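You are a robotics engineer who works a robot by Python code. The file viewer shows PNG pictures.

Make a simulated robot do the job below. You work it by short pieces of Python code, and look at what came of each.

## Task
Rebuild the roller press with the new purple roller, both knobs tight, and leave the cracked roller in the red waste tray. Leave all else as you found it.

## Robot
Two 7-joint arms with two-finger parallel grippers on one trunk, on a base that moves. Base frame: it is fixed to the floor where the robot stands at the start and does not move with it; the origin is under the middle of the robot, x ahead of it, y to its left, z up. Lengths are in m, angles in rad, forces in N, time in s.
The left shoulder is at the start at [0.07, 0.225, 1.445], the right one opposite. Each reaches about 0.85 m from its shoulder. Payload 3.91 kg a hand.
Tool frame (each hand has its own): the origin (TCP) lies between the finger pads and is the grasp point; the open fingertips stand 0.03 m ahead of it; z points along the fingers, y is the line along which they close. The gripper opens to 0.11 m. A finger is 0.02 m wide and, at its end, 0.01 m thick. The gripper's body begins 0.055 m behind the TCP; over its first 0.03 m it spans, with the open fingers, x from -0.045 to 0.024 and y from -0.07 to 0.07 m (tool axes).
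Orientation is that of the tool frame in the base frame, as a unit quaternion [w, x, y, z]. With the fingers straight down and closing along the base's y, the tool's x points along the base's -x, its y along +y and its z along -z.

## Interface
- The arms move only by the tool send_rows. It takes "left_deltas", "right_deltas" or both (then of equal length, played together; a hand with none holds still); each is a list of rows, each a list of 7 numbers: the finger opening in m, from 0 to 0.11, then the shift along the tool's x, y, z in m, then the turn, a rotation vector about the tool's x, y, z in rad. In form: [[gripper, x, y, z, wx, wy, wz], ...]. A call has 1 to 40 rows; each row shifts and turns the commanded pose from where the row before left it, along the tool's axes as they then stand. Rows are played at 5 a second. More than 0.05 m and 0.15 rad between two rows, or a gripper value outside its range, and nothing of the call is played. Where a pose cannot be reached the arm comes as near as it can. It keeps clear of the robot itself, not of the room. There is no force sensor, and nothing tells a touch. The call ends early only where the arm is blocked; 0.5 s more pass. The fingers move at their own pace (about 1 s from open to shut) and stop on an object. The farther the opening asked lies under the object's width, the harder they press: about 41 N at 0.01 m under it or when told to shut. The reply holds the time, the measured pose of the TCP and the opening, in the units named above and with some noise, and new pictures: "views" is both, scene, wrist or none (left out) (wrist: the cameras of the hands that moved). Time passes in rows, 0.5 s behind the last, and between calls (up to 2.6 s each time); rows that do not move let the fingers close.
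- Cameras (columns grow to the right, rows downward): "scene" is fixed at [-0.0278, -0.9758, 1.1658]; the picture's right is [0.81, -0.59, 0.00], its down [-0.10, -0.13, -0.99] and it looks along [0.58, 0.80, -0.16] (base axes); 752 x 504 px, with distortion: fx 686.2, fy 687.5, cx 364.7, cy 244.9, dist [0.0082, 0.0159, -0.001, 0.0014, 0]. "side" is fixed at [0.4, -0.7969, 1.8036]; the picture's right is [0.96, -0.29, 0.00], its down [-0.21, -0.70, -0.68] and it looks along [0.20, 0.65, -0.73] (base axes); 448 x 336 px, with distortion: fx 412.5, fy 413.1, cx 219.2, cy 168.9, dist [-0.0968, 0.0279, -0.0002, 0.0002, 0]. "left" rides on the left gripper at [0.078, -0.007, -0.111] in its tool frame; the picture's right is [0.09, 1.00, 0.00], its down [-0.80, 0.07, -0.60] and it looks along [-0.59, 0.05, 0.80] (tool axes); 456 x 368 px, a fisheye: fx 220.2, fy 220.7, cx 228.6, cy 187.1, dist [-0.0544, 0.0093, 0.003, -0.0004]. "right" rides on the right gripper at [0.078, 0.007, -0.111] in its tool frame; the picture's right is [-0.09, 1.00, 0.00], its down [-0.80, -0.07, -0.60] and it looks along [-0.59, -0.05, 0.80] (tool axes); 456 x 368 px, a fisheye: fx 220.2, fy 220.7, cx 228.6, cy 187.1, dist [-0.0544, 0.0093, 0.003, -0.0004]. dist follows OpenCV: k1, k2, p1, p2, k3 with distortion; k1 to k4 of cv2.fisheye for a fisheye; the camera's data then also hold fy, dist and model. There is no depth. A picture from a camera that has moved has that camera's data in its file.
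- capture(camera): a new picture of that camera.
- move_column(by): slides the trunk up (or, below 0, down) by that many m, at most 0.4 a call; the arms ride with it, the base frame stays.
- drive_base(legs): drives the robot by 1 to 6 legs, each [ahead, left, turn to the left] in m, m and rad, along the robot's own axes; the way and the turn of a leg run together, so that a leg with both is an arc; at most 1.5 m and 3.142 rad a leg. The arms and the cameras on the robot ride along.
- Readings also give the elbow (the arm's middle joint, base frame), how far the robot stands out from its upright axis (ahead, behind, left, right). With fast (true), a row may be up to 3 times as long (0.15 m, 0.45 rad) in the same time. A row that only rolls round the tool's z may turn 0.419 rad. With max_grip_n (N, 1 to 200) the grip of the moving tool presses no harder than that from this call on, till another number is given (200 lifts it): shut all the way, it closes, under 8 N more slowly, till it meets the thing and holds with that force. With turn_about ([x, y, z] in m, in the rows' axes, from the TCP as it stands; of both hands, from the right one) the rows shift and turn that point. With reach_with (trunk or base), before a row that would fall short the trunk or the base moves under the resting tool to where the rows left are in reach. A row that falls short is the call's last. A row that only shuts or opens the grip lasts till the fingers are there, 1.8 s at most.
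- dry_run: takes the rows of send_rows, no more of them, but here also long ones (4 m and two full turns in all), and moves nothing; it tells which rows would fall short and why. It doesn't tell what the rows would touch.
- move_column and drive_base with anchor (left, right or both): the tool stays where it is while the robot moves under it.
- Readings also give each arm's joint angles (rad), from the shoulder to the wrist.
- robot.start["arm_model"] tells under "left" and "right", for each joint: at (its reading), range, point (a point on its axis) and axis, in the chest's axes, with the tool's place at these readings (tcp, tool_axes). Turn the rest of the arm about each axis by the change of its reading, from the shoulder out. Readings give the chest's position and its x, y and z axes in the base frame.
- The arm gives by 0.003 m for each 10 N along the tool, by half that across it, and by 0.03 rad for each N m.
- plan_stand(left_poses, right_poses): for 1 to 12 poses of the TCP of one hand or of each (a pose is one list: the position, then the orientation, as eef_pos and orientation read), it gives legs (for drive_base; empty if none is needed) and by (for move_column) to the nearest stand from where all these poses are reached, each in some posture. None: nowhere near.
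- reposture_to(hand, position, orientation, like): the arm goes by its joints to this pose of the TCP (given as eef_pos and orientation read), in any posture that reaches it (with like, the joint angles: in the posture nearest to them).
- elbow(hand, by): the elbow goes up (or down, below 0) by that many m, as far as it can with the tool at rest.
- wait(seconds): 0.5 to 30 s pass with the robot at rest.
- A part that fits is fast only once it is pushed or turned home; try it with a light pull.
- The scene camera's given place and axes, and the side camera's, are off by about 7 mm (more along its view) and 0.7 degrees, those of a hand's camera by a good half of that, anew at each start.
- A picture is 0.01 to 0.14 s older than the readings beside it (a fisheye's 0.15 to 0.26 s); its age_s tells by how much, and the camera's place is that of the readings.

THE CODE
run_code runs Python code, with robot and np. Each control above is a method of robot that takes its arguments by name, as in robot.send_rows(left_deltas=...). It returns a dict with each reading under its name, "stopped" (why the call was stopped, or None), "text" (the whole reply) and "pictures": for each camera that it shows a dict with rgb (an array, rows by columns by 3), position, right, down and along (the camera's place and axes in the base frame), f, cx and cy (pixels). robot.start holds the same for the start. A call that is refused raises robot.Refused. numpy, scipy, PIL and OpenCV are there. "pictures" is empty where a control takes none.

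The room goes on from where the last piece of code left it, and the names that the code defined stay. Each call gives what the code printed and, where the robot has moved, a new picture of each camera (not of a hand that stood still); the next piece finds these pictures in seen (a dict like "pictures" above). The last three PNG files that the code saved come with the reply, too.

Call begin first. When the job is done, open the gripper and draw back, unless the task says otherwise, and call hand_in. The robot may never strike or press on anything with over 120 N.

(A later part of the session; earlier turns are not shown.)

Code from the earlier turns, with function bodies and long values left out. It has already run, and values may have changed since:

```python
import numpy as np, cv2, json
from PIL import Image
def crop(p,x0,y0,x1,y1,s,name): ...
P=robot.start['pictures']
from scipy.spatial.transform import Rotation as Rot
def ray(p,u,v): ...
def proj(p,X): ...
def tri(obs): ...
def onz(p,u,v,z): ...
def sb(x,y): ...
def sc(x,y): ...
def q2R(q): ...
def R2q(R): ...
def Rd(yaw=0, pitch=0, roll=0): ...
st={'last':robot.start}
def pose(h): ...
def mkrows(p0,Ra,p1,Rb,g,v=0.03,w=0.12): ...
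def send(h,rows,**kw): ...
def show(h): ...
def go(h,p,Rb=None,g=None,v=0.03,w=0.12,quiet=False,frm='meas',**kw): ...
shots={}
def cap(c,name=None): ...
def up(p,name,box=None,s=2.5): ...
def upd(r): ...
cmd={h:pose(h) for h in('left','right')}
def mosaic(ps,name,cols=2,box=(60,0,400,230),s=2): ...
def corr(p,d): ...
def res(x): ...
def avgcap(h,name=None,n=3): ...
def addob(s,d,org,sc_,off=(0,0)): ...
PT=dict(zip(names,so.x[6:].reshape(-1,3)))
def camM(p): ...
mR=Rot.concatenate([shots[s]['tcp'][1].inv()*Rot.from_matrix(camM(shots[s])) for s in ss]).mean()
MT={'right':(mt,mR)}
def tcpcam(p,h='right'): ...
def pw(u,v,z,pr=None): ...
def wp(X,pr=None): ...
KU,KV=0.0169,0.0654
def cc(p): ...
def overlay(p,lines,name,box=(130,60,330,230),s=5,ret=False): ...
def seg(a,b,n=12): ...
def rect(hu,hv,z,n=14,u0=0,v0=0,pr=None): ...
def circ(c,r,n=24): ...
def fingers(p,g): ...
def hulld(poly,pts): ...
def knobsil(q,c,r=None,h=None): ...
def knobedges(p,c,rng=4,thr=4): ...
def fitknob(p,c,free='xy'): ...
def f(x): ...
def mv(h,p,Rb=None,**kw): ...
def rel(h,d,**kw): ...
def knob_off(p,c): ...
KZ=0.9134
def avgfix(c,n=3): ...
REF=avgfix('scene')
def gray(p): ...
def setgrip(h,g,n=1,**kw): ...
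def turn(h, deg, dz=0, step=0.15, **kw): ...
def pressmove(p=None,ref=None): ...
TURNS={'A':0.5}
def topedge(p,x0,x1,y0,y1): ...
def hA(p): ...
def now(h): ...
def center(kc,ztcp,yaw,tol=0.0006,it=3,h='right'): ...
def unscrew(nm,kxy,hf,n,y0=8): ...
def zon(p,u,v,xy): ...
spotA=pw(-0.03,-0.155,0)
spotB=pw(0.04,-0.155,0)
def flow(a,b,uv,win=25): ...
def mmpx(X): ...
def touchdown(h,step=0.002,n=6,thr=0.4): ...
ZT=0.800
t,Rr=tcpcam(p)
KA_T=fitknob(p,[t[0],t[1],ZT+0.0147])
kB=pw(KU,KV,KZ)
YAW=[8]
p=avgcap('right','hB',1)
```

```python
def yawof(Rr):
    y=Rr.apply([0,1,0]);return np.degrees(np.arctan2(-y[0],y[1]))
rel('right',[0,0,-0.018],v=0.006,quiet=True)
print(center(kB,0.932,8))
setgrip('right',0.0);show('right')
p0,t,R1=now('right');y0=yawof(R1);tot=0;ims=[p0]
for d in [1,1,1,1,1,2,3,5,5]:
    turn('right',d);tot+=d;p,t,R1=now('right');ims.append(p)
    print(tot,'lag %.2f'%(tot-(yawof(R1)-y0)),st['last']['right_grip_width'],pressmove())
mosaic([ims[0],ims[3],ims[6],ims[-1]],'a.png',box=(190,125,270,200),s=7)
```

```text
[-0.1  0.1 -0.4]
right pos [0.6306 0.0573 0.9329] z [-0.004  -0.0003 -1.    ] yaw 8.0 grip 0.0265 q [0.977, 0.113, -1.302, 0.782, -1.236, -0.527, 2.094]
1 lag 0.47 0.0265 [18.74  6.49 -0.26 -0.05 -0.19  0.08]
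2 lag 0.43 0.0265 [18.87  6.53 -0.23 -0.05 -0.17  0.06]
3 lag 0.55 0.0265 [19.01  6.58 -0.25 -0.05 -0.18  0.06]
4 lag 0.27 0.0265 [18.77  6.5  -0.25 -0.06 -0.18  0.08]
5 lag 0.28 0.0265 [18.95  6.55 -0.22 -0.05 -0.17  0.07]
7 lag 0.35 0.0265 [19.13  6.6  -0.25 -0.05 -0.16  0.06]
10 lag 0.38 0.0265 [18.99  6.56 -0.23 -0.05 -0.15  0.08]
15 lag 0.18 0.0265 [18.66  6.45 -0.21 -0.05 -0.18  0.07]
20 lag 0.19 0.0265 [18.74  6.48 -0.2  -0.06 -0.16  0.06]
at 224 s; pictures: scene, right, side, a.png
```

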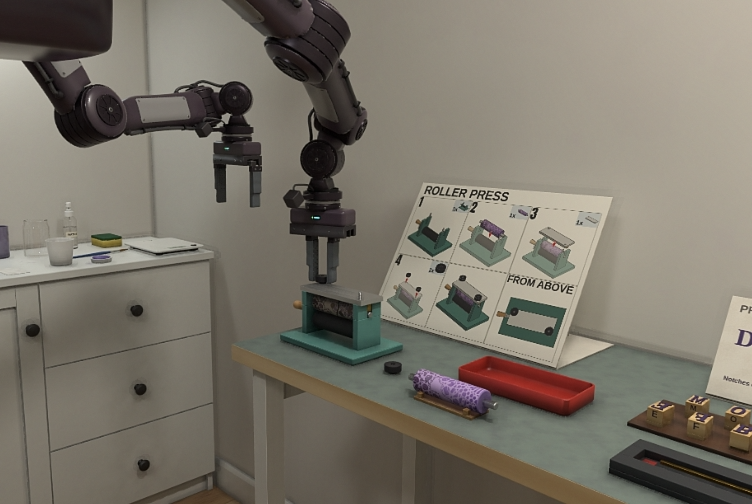

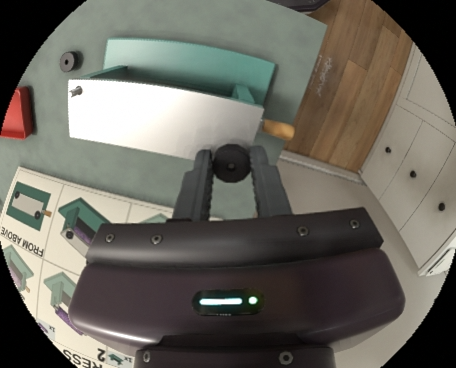

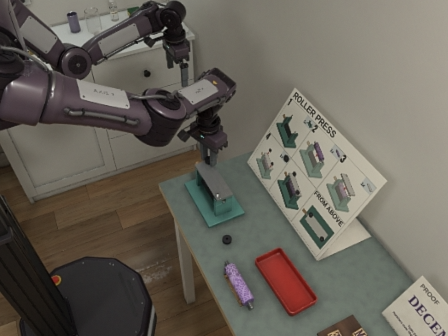

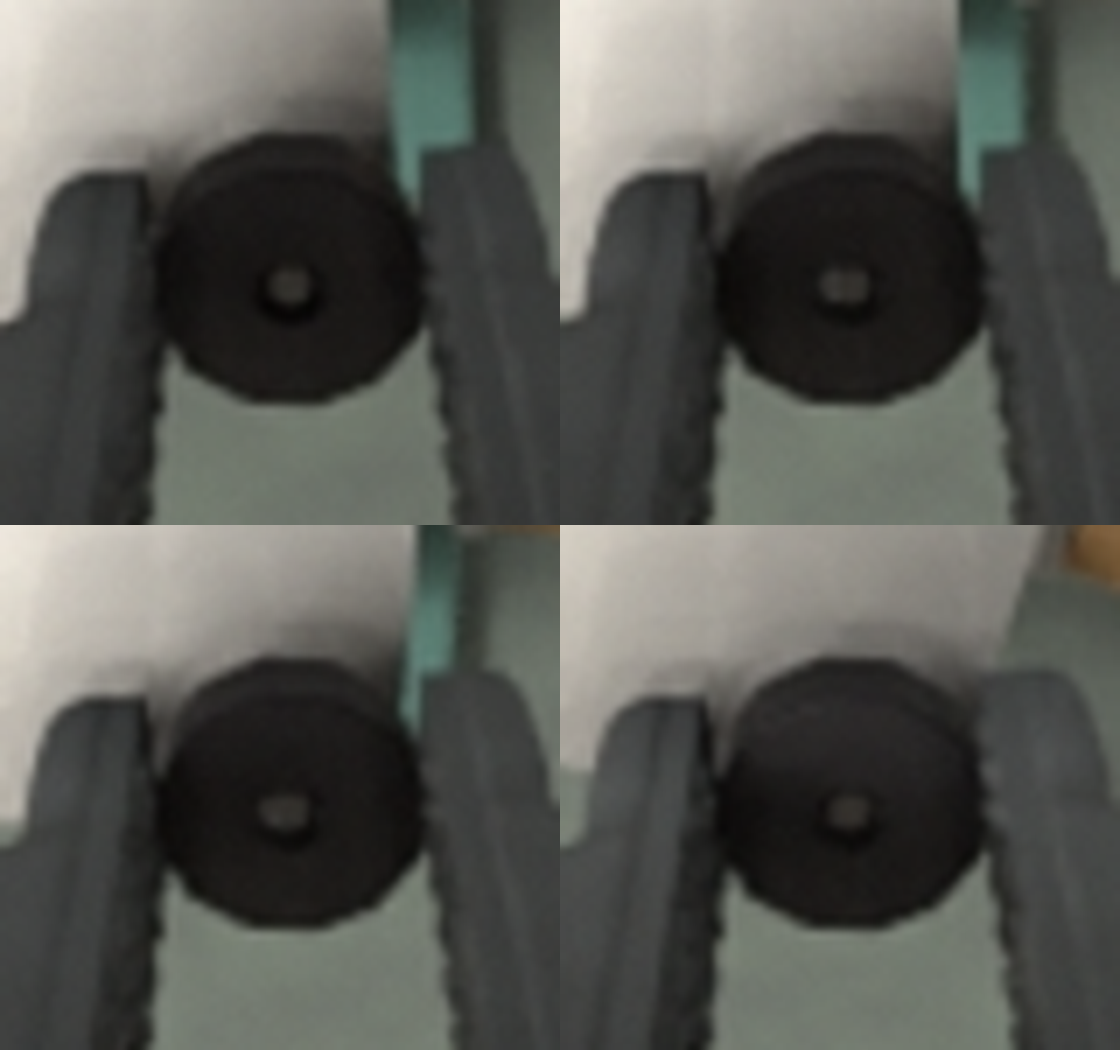

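```python
def pressmove(p=None,ref=None):
    p=p or cap('scene');ref=ref or REF
    pts=np.array([[306,327],[352,361],[400,346]],np.float32)[:,None]
    o,stt,e=cv2.calcOpticalFlowPyrLK(gray(ref),gray(p),pts,None,winSize=(13,13),maxLevel=0)
    return np.round((o-pts)[:,0].astype(float).ravel(),2)
def pulltest(h='right',d=0.003):
    a=cap('scene');X=pose(h)[0]+[0,0,0.0];uv=proj(a,X)[0]
    turn(h,0,dz=d);upd(robot.wait(seconds=.5));b=cap('scene');return -flow(a,b,uv,25)[1]*mmpx(X)
def unscrew(nm,kxy,n,y0=8):
    for i in range(n):
        z=min(TURNS[nm],4)*0.001
        turn('right',y0-YAW[0],step=0.3);YAW[0]=y0
        d=center([kxy[0],kxy[1],KZ+z],0.932+z,y0)
        if d is None: return 'bad'
        setgrip('right',0.0)
        turn('right',180,dz=0.0005,step=0.2);TURNS[nm]+=.5;YAW[0]+=180
        w=st['last']['right_grip_width'];u=pulltest() if TURNS[nm]>=3 else 0
        print(TURNS[nm],d,w,'pulled %.2f'%u,pressmove(),pose('right')[0])
        if u>1.8: return 'free?'
        if TURNS[nm]>=3: turn('right',0,dz=-0.003)
        setgrip('right',0.045)
turn('right',160,dz=0.0005,step=0.2);TURNS['B']=.5;YAW=[188];setgrip('right',0.045)
print(unscrew('B',kB,9))
s1=avgfix('scene',2);p=avgcap('right','g3',1)
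mosaic([REF,s1],'b.png',box=(290,255,380,325),s=8)
```

```text
1.0 [-0.2 -0.1  0.2] 0.0267 pulled 0.00 [ 0.33 -0.47 -0.2  -0.05 -0.14  0.09] [0.6313 0.0581 0.9338]
1.5 [ 0.2 -0.4 -0.2] 0.0263 pulled 0.00 [ 0.32 -0.49 -0.18 -0.06 -0.16  0.09] [0.6312 0.059  0.9333]
2.0 [-0.3 -0.5  0.2] 0.0265 pulled 0.00 [ 0.3  -0.52 -0.25 -0.05 -0.16  0.1 ] [0.6318 0.058  0.9336]
2.5 [ 0.7 -0.1 -1.1] 0.0263 pulled 0.00 [ 0.28 -0.5  -0.24 -0.05 -0.18  0.07] [0.6308 0.0579 0.9341]
STOPPED: stopped in row 11 (left hand): the arm was blocked (arm near the robot's body); the commanded pose is now the measured one
3.0 [-0.8  0.4  0.4] 0.0262 pulled -0.08 [ 0.25 -0.51 -0.25 -0.06 -0.17  0.08] [0.631  0.0582 0.9345]
3.5 [ 0.1 -0.3  0.4] 0.0265 pulled -0.14 [ 0.3  -0.49 -0.25 -0.05 -0.18  0.08] [0.6306 0.0584 0.936 ]
4.0 [ 0.3 -0.2 -1.4] 0.0262 pulled 1.94 [ 0.27 -0.49 -0.24 -0.06 -0.17  0.06] [0.6303 0.0601 0.9379]
free?
at 309 s; pictures: scene, right, side, b.png
```

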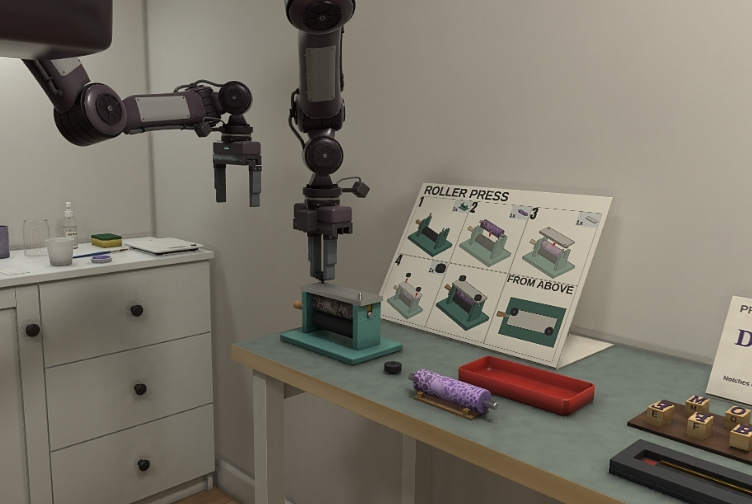

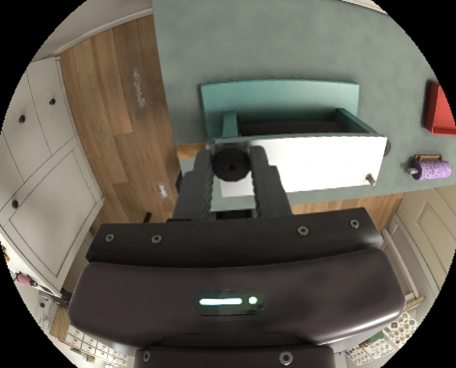

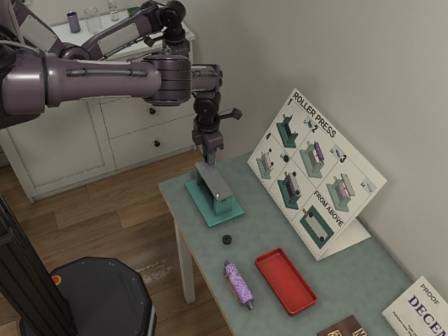

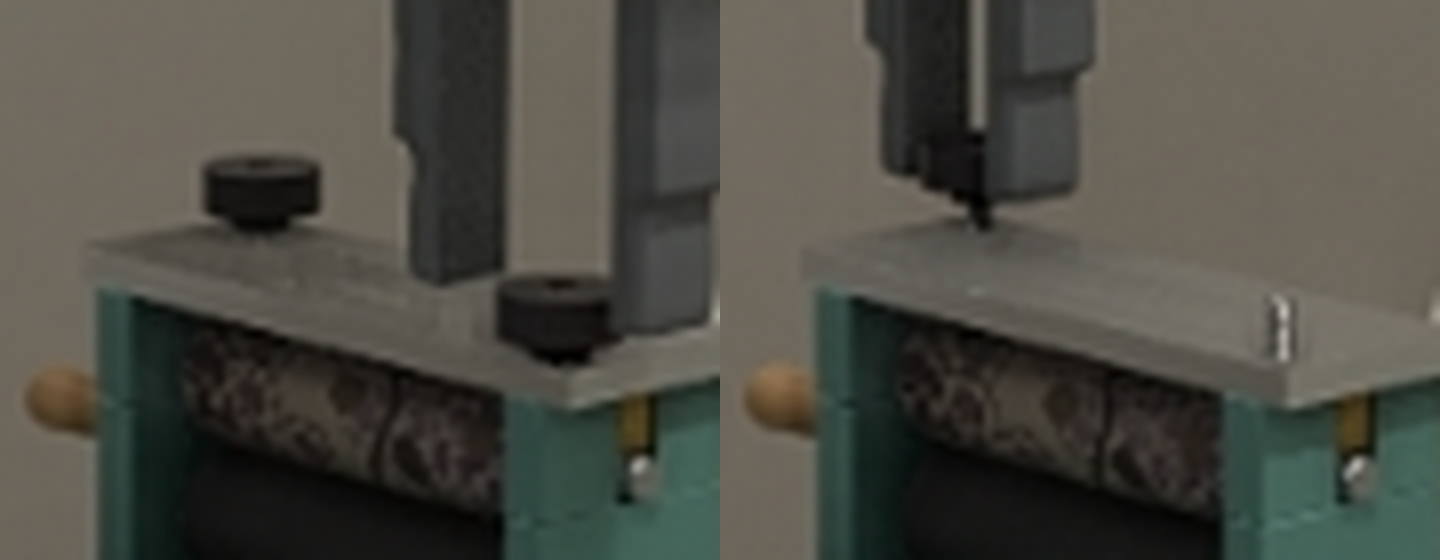

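```python
for i in range(3):
    print('pulled',pulltest(),pose('right')[0],pressmove())
cmd['right']=pose('right')
if pose('right')[0][2]>0.9445:
    rel('right',[0,0,0.025],v=0.008)
cmd['left']=pose('left');rel('left',[0.0,0.0,-0.05],v=0.02)
p=avgcap('right','g5B',1);up(p,'a.png',(160,90,310,220),5)
```

```text
pulled 3.14909110043679 [0.6304 0.0582 0.9412] [ 0.26 -0.5  -0.26 -0.06 -0.17  0.06]
pulled 2.8029380406738276 [0.6308 0.0595 0.9444] [ 0.26 -0.49 -0.23 -0.06 -0.19  0.07]
pulled 3.1204160936434655 [0.6307 0.0588 0.9472] [ 0.26 -0.48 -0.27 -0.06 -0.19  0.07]
right pos [0.6302 0.0587 0.9737] z [ 0.  0. -1.] yaw -172.2 grip 0.0262 q [1.379, 0.119, -2.037, 1.056, -1.047, 0.058, -0.538]
  err mm [-0.5 -0.1  1.5] deg [0. 0. 0.]
left pos [0.6137 0.365  0.9959] z [-0.0062  0.0015 -1.    ] yaw 9.8 grip 0.1097 q [0.482, 0.045, 0.216, 1.136, -0.949, -1.648, 0.737]
  err mm [ 1.1 -0.8  1.2] deg [0. 0. 0.]
at 315 s; pictures: scene, right, left, side, a.png
```

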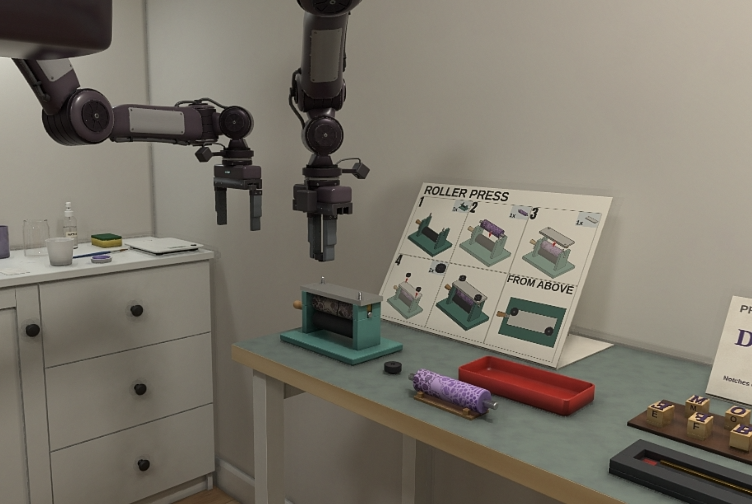

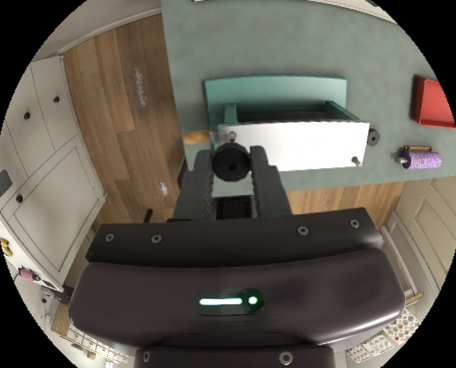

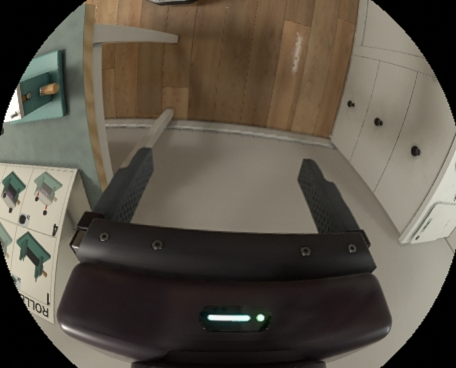

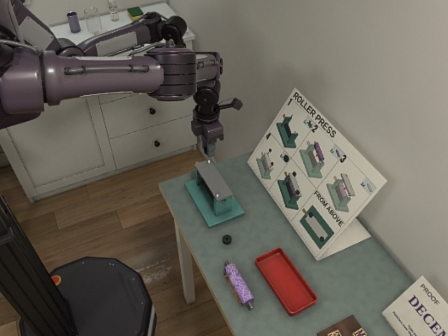

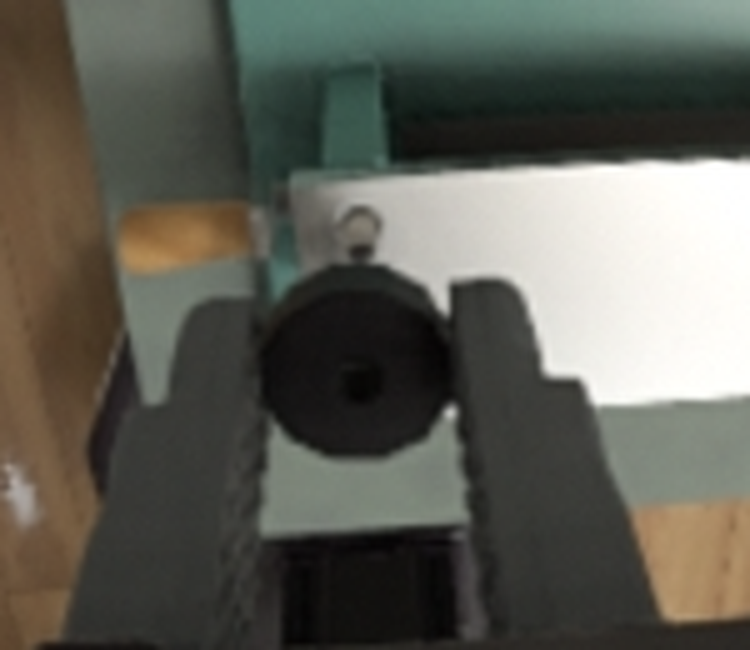

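```python
mv('right',[spotB[0],spotB[1],0.975],Rd(98.15),v=0.02)
mv('right',[spotB[0],spotB[1],0.86],Rd(98.15),v=0.02)
cmd['right']=now('right')[1:]
mv('right',[spotB[0],spotB[1],0.839],Rd(98.15),v=0.006)
ok=touchdown('right',n=5,thr=0.5);print(ok)
if ok:
    turn('right',0,dz=0.0007);setgrip('right',0.045)
    p=avgcap('right','relB',1);t,Rr=tcpcam(p);KB_T=fitknob(p,[t[0],t[1],ZT+0.0147]);print(KB_T,t)
    cmd['right']=pose('right');rel('right',[0,0,0.03],v=0.01,quiet=True);rel('right',[0,0,0.09],v=0.025)
```

```text
right pos [ 0.6856 -0.157   0.9756] z [ 0.006  -0.0052 -1.    ] yaw 98.2 grip 0.0262 q [1.25, 0.628, -1.737, 1.1, -1.131, -0.082, 0.501]
  err mm [-0.6696  0.0639  0.6   ] deg [-0.3002 -0.3462  0.0385]
right pos [ 0.6856 -0.1575  0.8603] z [ 0.006  -0.0052 -1.    ] yaw 98.2 grip 0.0262 q [1.04, 0.354, -1.799, 0.583, -0.922, 0.037, 0.326]
  err mm [-0.6696 -0.4361  0.3   ] deg [-0.3002 -0.3462  0.0385]
right pos [ 0.6873 -0.1559  0.8385] z [-0.0002  0.0028 -1.    ] yaw 98.2 grip 0.0262 q [0.991, 0.182, -1.934, 0.279, -0.871, 0.229, 0.314]
  err mm [ 1.0304  1.1639 -0.5   ] deg [0.1616 0.0115 0.0385]
  sank 1.79 side 0.16 [ 0.6889 -0.1554  0.8376]
  sank 2.39 side -0.39 [ 0.6885 -0.1561  0.8337]
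  sank 0.93 side 0.23 [ 0.6888 -0.1567  0.8337]
True
(array([ 0.6898, -0.1553,  0.8147]), 72, 0.2, -0.02) [ 0.69   -0.1558  0.8334]
right pos [ 0.6853 -0.1571  0.9552] z [-0.0015  0.0013 -1.    ] yaw 98.1 grip 0.0455 q [1.264, 0.585, -1.847, 1.044, -1.056, -0.009, 0.518]
  err mm [-2.5 -0.8  2.2] deg [ 0.0866 -0.0751 -0.0001]
at 331 s; pictures: scene, right, side
```

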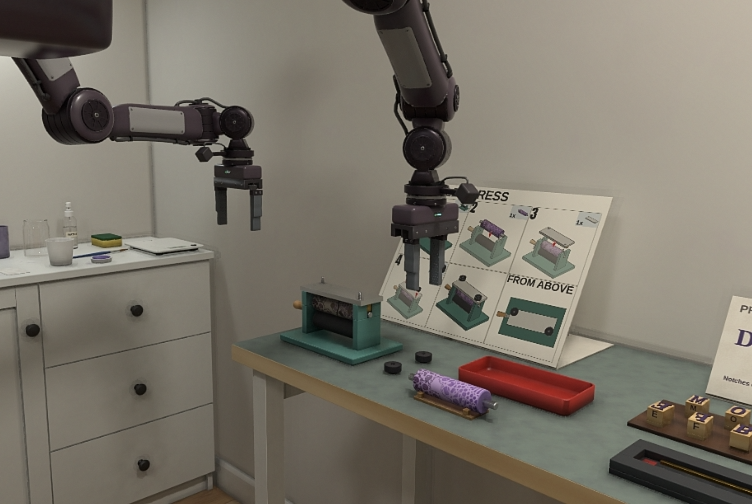

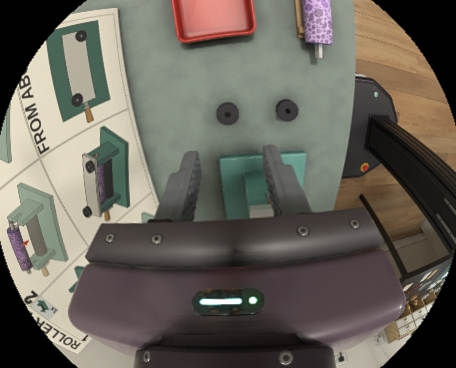

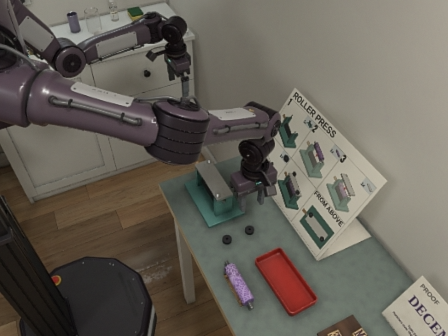

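```python
cmd['right']=pose('right')
mv('right',[0.63,-0.23,1.0],Rd(98.15),g=0.07,v=0.025)
r=upd(robot.move_column(by=-0.07));print(r['text'])
cmd={h:pose(h) for h in('left','right')}
mv('right',[0.60,-0.26,0.92],Rd(98.15),v=0.025);avgcap('right','s0',2)
mv('right',[0.62,-0.32,0.92],Rd(53),v=0.025);avgcap('right','s1',2)
mv('right',[0.64,-0.32,0.91],Rd(8.15),v=0.025);avgcap('right','s2',2)
mv('right',[0.72,-0.34,0.93],Rd(8.15),v=0.025);avgcap('right','s3',2)
mosaic([shots['s%d'%i] for i in range(4)],'a.png')
```

```text
right pos [ 0.6309 -0.2308  1.001 ] z [-0.003   0.0026 -1.    ] yaw 98.1 grip 0.0702 q [1.346, 0.941, -1.855, 1.452, -1.091, -0.079, 0.538]
  err mm [ 0.9 -0.8  1. ] deg [ 0.1502  0.1732 -0.0365]
clock: 334.1
left_eef_pos: [0.6128, 0.3647, 0.9272]
left_orientation: [-0.001, -0.084, 0.996, 0.001]
left_grip_width: 0.1097
left_joint angles: [0.485, 0.049, 0.218, 1.129, -0.969, -1.646, 0.752]
left_elbow: [0.2796, 0.2989, 1.1204]
right_eef_pos: [0.6313, -0.2299, 0.9299]
right_orientation: [0.0, 0.756, -0.655, -0.001]
right_grip_width: 0.0702
right_joint angles: [1.353, 0.939, -1.862, 1.452, -1.089, -0.075, 0.539]
right_elbow: [0.4259, -0.3855, 1.3292]
trunk travel left (down, up): [-0.872, 0.068]
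robot x, y, heading: [0.101, 0.0236, 0.169]
stands out: [0.618, 0.265, 0.356, 0.529]
chest position: [0.1047, 0.021, 1.3775]
chest axes: [[0.9859, 0.1671, -0.0043], [-0.1671, 0.9859, 0.0009], [0.0043, -0.0002, 1.0]]
right pos [ 0.5994 -0.2588  0.9228] z [-0.0017  0.0041 -1.    ] yaw 98.2 grip 0.0702 q [1.323, 1.061, -1.871, 1.553, -1.049, -0.112, 0.506]
  err mm [-0.6  1.2  2.8] deg [0.2366 0.0981 0.0385]
right pos [ 0.6212 -0.3196  0.9229] z [ 0.0009 -0.0018 -1.    ] yaw 52.9 grip 0.0702 q [1.262, 1.115, -1.78, 1.405, -1.063, -0.059, 1.107]
  err mm [1.2 0.4 2.9] deg [-0.1026 -0.0512 -0.1263]
right pos [ 0.6398 -0.3197  0.9119] z [-0.0043  0.0037 -1.    ] yaw 8.3 grip 0.0702 q [1.15, 1.044, -1.627, 1.265, -1.105, -0.073, 1.803]
  err mm [-0.2  0.3  1.9] deg [0.2124 0.245  0.1111]
right pos [ 0.7207 -0.3393  0.9323] z [ 0.002   0.0001 -1.    ] yaw 7.9 grip 0.0702 q [1.265, 0.794, -1.691, 0.773, -1.175, 0.086, 1.611]
  err mm [0.7 0.7 2.3] deg [ 0.0081 -0.1143 -0.2399]
at 346 s; pictures: scene, right, left, side, a.png
```

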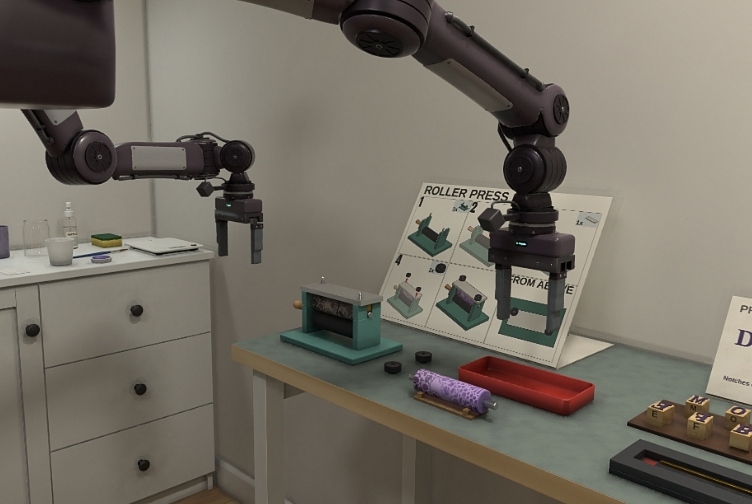

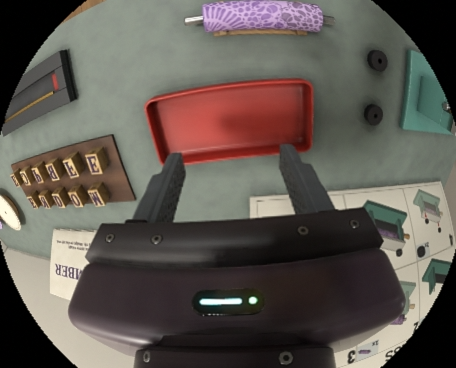

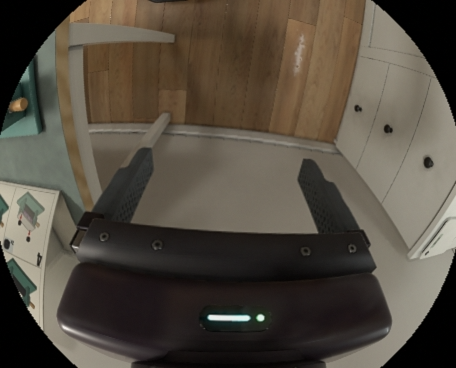

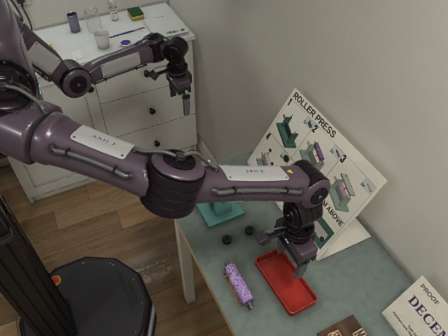

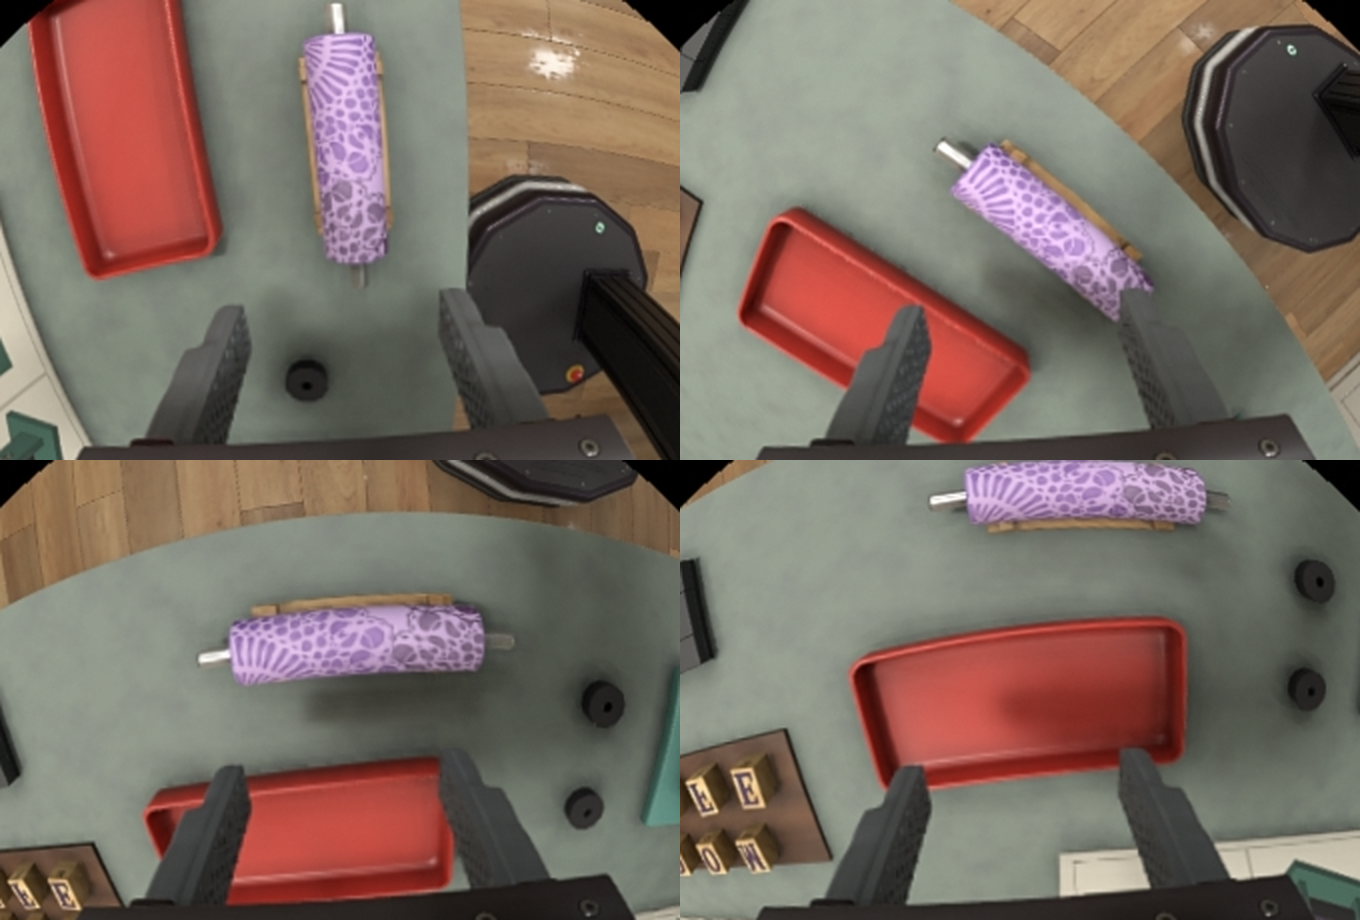

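```python
def m2(s,x,y): return (cc(shots[s]),60+(x%680)/2-.5,(y%460)/2-.5)
e1=tri([m2('s0',336,4),m2('s1',938,144),m2('s2',199,660),m2('s3',930,503)]);e2=tri([m2('s0',360,284),m2('s2',514,642),m2('s3',1230,500)])
print(e1,e2,np.linalg.norm(e1[0]-e2[0]))
print('tray',tri([m2('s0',95,279),m2('s3',1184,762),m2('s2',453,888)]),tri([m2('s0',220,253),m2('s3',1186,619),m2('s1',1034,368)]),tri([m2('s3',849,660),m2('s1',793,205),m2('s2',143,797)]))
mv('right',[0.63,-0.30,0.95],Rd(60),v=0.025)
MT['left']=(np.array([0.0782,-0.007,-0.1121]),Rot.from_matrix(np.diag([1,-1,1])@mR.as_matrix()@np.diag([-1,1,1])))
print(MT['left'][1].as_matrix())
mv('left',[0.60,0.25,0.975],Rd(-30),v=0.025)
mv('left',[0.60,0.10,0.975],Rd(-82),v=0.025);avgcap('left','l0',2)
mv('left',[0.625,-0.01,0.97],Rd(-82),v=0.025);avgcap('left','l1',2)
```

```text
(array([ 0.6103, -0.3889,  0.8212]), [0.0005, 0.0001, 0.0003, 0.0003]) (array([ 0.5905, -0.2427,  0.8267]), [0.0021, 0.0015, 0.0006]) 0.14764056670155765
tray (array([ 0.7464, -0.2431,  0.8212]), [0.0021, 0.0005, 0.0017]) (array([ 0.6639, -0.2585,  0.8204]), [0.0009, 0.0016, 0.0017]) (array([ 0.6929, -0.4331,  0.8147]), [0.0031, 0.0037, 0.0009])
right pos [ 0.63   -0.2993  0.9518] z [ 0.001  -0.0017 -1.    ] yaw 59.8 grip 0.0702 q [1.326, 1.101, -1.772, 1.447, -1.136, -0.061, 1.037]
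  err mm [0.  0.7 1.8] deg [-0.0992 -0.0573 -0.155 ]
[[ 0.0889 -0.801  -0.5921]
 [ 0.996   0.0722  0.0519]
 [ 0.0012 -0.5943  0.8042]]
STOPPED: stopped in row 2 (left hand): the arm was blocked (arm near the robot's body); the commanded pose is now the measured one
left pos [0.6138 0.3586 0.9294] z [-0.0101  0.0013 -0.9999] yaw 7.7 grip 0.1097 q [0.398, 0.017, 0.113, 1.264, -0.342, -1.67, 0.195]
  err mm [ 13.8 108.6 -45.6] deg [ 0.2636  0.5332 37.6812]
left pos [0.7047 0.2397 0.9278] z [-0.0082  0.0012 -1.    ] yaw -44.2 grip 0.1097 q [0.771, -0.072, -0.145, 0.702, -0.485, -1.464, -0.305]
  err mm [104.7 139.7 -47.2] deg [ 0.2181  0.4287 37.8439]
left pos [0.7392 0.2146 0.9238] z [-0.0089 -0.0007 -1.    ] yaw -44.2 grip 0.1097 q [1.087, -0.183, -0.157, 0.134, -0.164, -1.227, -0.55]
  err mm [114.2 224.6 -46.2] deg [ 0.1301  0.5052 37.8439]
at 355 s; pictures: scene, right, left, side
```

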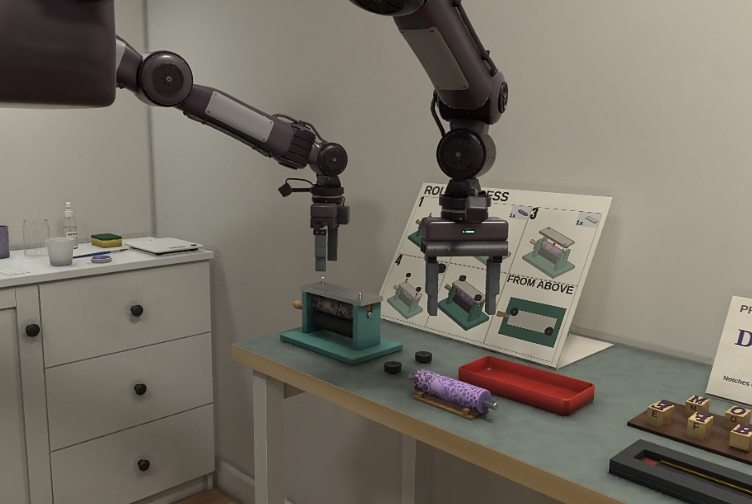

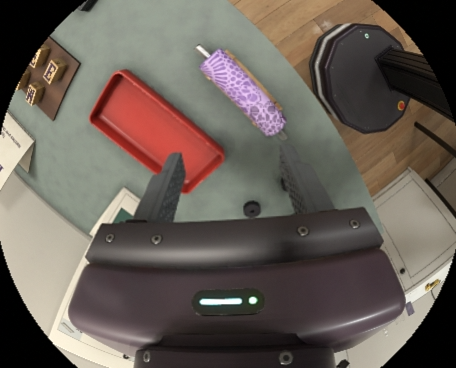

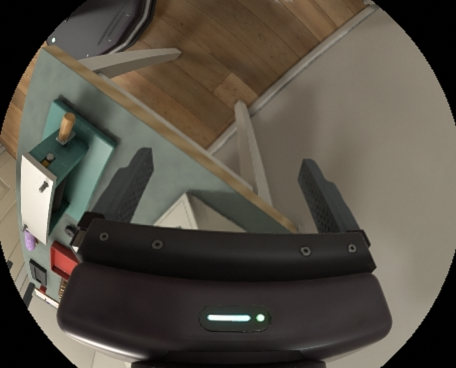

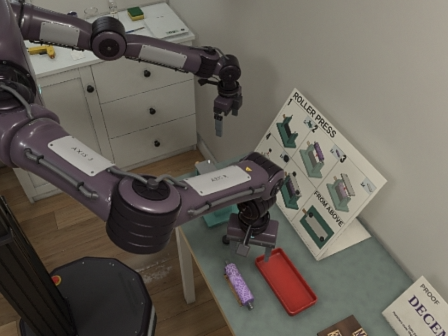

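```python
class Halt(Exception): pass
_go=go
def go(h,p,Rb=None,tolerate=0.006,**kw):
    r=_go(h,p,Rb,**kw)
    e=np.linalg.norm(pose(h)[0]-np.array(p));ea=(pose(h)[1]*cmd[h][1].inv()).magnitude()
    if r.get('stopped') or e>tolerate or ea>0.04:
        cmd[h]=pose(h);raise Halt('%s off by %.4f m %.3f rad %s'%(h,e,ea,r['text'][:300]))
    return r
_turn=turn
def turn(h,deg,**kw):
    r=_turn(h,deg,**kw)
    if r.get('stopped') or any('short' in k for k in r):
        cmd[h]=pose(h);raise Halt(r['text'][:300])
    return r
cmd['left']=pose('left')
mv('left',[0.66,0.22,0.94],Rd(-44),v=0.02)
r=upd(robot.elbow(hand='left',by=0.10));print(r['text']);cmd['left']=pose('left')
mv('left',[0.62,0.16,0.98],Rd(-60),v=0.02)
```

```text
left pos [0.6562 0.2208 0.942 ] z [ 0.0045  0.0003 -1.    ] yaw -44.3 grip 0.1097 q [0.559, -0.096, -0.07, 1.061, -0.744, -1.634, -0.087]
  err mm [-3.8  0.8  2. ] deg [ 0.0204 -0.2555 -0.3052]
clock: 359.7
left_eef_pos: [0.6573, 0.2221, 0.9415]
left_orientation: [0.002, 0.376, 0.927, 0.002]
left_grip_width: 0.1097
left_joint angles: [1.03, 0.162, -0.96, 0.728, -1.428, -0.717, 0.97]
left_elbow: [0.3816, 0.3296, 1.2318]
right_eef_pos: [0.6302, -0.2989, 0.9505]
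right_orientation: [0.001, -0.499, 0.867, 0.001]
right_grip_width: 0.0702
right_joint angles: [1.33, 1.105, -1.768, 1.454, -1.141, -0.063, 1.042]
right_elbow: [0.3916, -0.4224, 1.3365]
trunk travel left (down, up): [-0.872, 0.068]
robot x, y, heading: [0.101, 0.0236, 0.169]
stands out: [0.652, 0.265, 0.335, 0.552]
chest position: [0.1046, 0.0194, 1.3781]
chest axes: [[0.9859, 0.1672, -0.0047], [-0.1672, 0.9859, 0.0015], [0.0049, -0.0007, 1.0]]
left pos [0.6186 0.1604 0.9795] z [-0.001  -0.0017 -1.    ] yaw -59.8 grip 0.1097 q [1.213, 0.22, -1.417, 1.084, -1.461, -0.34, 1.176]
  err mm [-1.4  0.4 -0.5] deg [-0.0992  0.0573  0.155 ]
at 361 s; pictures: scene, left, side
```

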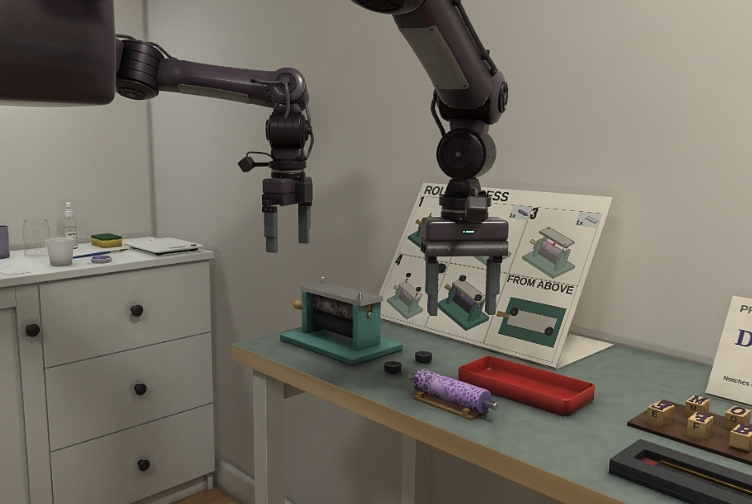

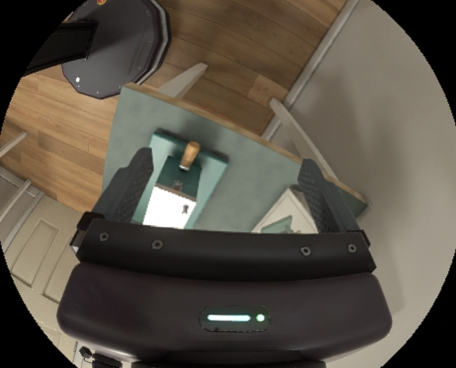

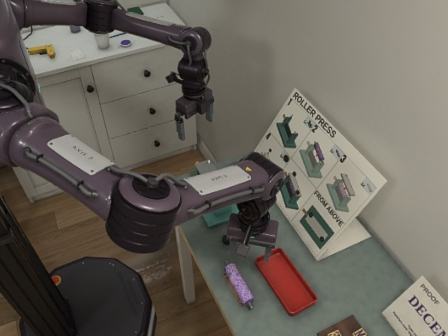

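```python
mv('left',[0.62,0.05,0.975],Rd(-82),v=0.02);avgcap('left','l0',2)
mv('left',[0.62,0.0,0.965],Rd(-10),v=0.02);avgcap('left','l1',2)
mv('left',[0.62,0.0,0.97],Rd(-150),v=0.02);avgcap('left','l2',2)
mv('left',[0.625,-0.01,0.96],Rd(-82),v=0.02);avgcap('left','l3',2)
Image.fromarray(np.vstack([np.hstack([overlay(shots['l%d'%(2*j+i)],[rect(.026,.077,.8987),rect(.058,.093,.813)],None,box=(110,10,350,230),s=3,ret=True) for i in range(2)]) for j in range(2)])).save('a.png')
```

```text
left pos [0.619  0.0507 0.9757] z [-0.0043  0.0011 -1.    ] yaw -81.6 grip 0.1097 q [1.377, -0.108, -1.761, 0.906, -1.321, -0.051, 1.002]
  err mm [-1.   0.7  0.7] deg [0.0638 0.2481 0.3501]
left pos [ 0.6189 -0.0006  0.9668] z [-0.006   0.0005 -1.    ] yaw -10.0 grip 0.1097 q [1.248, -0.291, -1.532, 0.611, -1.386, -0.283, 2.098]
  err mm [-1.1 -0.6  1.8] deg [0.03   0.3425 0.0158]
left pos [0.6187 0.0002 0.9714] z [-0.0024  0.0014 -1.    ] yaw -150.0 grip 0.1097 q [1.491, -0.321, -2.082, 0.81, -1.154, 0.267, -0.009]
  err mm [-1.3  0.2  1.4] deg [0.081  0.1403 0.0178]
left pos [ 0.6218 -0.006   0.9631] z [-0.0016 -0.0012 -1.    ] yaw -105.7 grip 0.1097 q [1.382, -0.354, -1.918, 0.642, -1.257, 0.115, 0.602]
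  err mm [-3.2  4.   3.1] deg [ -0.0871   0.0757 -23.6872]
Traceback (most recent call last):
  File "code30", line 5, in <module>
    mv('left',[0.625,-0.01,0.96],Rd(-82),v=0.02);avgcap('left','l3',2)
    ~~^^^^^^^^^^^^^^^^^^^^^^^^^^^^^^^^^^^^^^^^^^
  File "code13", line 38, in mv
    r=go(h,p,Rb,frm='cmd',**kw);return r
  File "code29", line 8, in go
    cmd[h]=pose(h);raise Halt('%s off by %.4f m %.3f rad %s'%(h,e,ea,r['text'][:300]))
                   ^^^^^^^^^^^^^^^^^^^^^^^^^^^^^^^^^^^^^^^^^^^^^^^^^^^^^^^^^^^^^^^^^^^
Halt: left off by 0.0060 m 0.413 rad clock: 376.1
left_eef_pos: [0.6218, -0.006, 0.9631]
left_orientation: [0.0, 0.797, 0.604, -0.001]
left_grip_width: 0.1097
left_joint angles: [1.382, -0.354, -1.918, 0.642, -1.257, 0.115, 0.602]
left_elbow: [0.4141, 0.1804, 1.3128]
left hand out of reach, approached as far as the arm can: row 7 (row
at 376 s; pictures: scene, left, side
```

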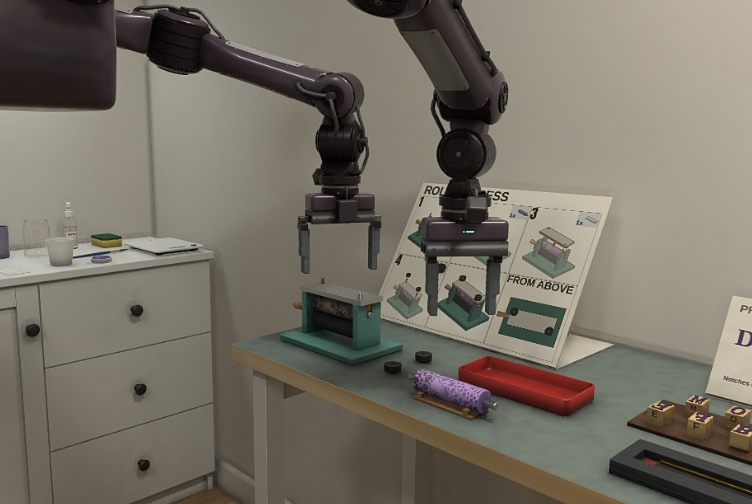

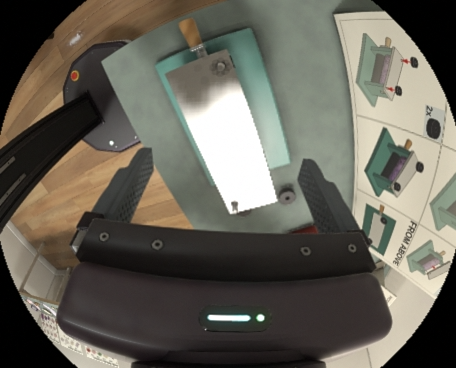

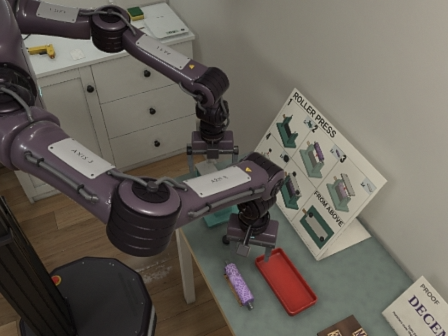

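```python
def upd(r):
    if 'left_eef_pos' in r: st['last']=r
    if r.get('stopped'): print('STOPPED:',r['stopped'])
    for k in r:
        if 'short' in k or 'reach' in k: print('SHORT:',k,r[k])
    return r
def turn(h,deg,**kw):
    r=_turn(h,deg,**kw)
    if r.get('stopped') or any('short' in k or 'reach' in k for k in r):
        cmd[h]=pose(h);raise Halt(r['text'][:300])
    return r
r=upd(robot.drive_base(legs=[[0.04,-0.075,0]],anchor='both'));print(r['text'])
cmd={h:pose(h) for h in('left','right')}
mv('left',[0.625,-0.01,0.96],Rd(-82),v=0.02);avgcap('left','l3',2)
Image.fromarray(np.vstack([np.hstack([overlay(shots['l%d'%(2*j+i)],[rect(.026,.077,.8987),rect(.058,.093,.813)],None,box=(110,10,350,230),s=3,ret=True) for i in range(2)]) for j in range(2)])).save('a.png')
```

```text
clock: 379.1
left_eef_pos: [0.6212, -0.0066, 0.9636]
left_orientation: [0.0, 0.797, 0.603, -0.002]
left_grip_width: 0.1097
left_joint angles: [1.398, 0.031, -1.833, 1.234, -1.26, -0.077, 0.768]
left_elbow: [0.4732, 0.2257, 1.3177]
right_eef_pos: [0.6282, -0.2995, 0.951]
right_orientation: [0.001, -0.499, 0.867, 0.001]
right_grip_width: 0.0702
right_joint angles: [1.307, 1.112, -1.761, 1.726, -1.159, -0.183, 1.283]
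right_elbow: [0.4428, -0.4898, 1.3323]
trunk travel left (down, up): [-0.871, 0.069]
robot x, y, heading: [0.1512, -0.044, 0.166]
stands out: [0.54, 0.265, 0.284, 0.558]
chest position: [0.157, -0.0475, 1.3746]
chest axes: [[0.9859, 0.1672, -0.0043], [-0.1672, 0.9859, 0.002], [0.0046, -0.0012, 1.0]]
left pos [ 0.626  -0.0108  0.9599] z [-0.0015  0.0013 -1.    ] yaw -82.3 grip 0.1097 q [1.34, 0.017, -1.761, 1.175, -1.302, -0.143, 1.127]
  err mm [ 1.  -0.8 -0.1] deg [ 0.0752  0.0865 -0.2964]
at 382 s; pictures: scene, left, side, a.png
```

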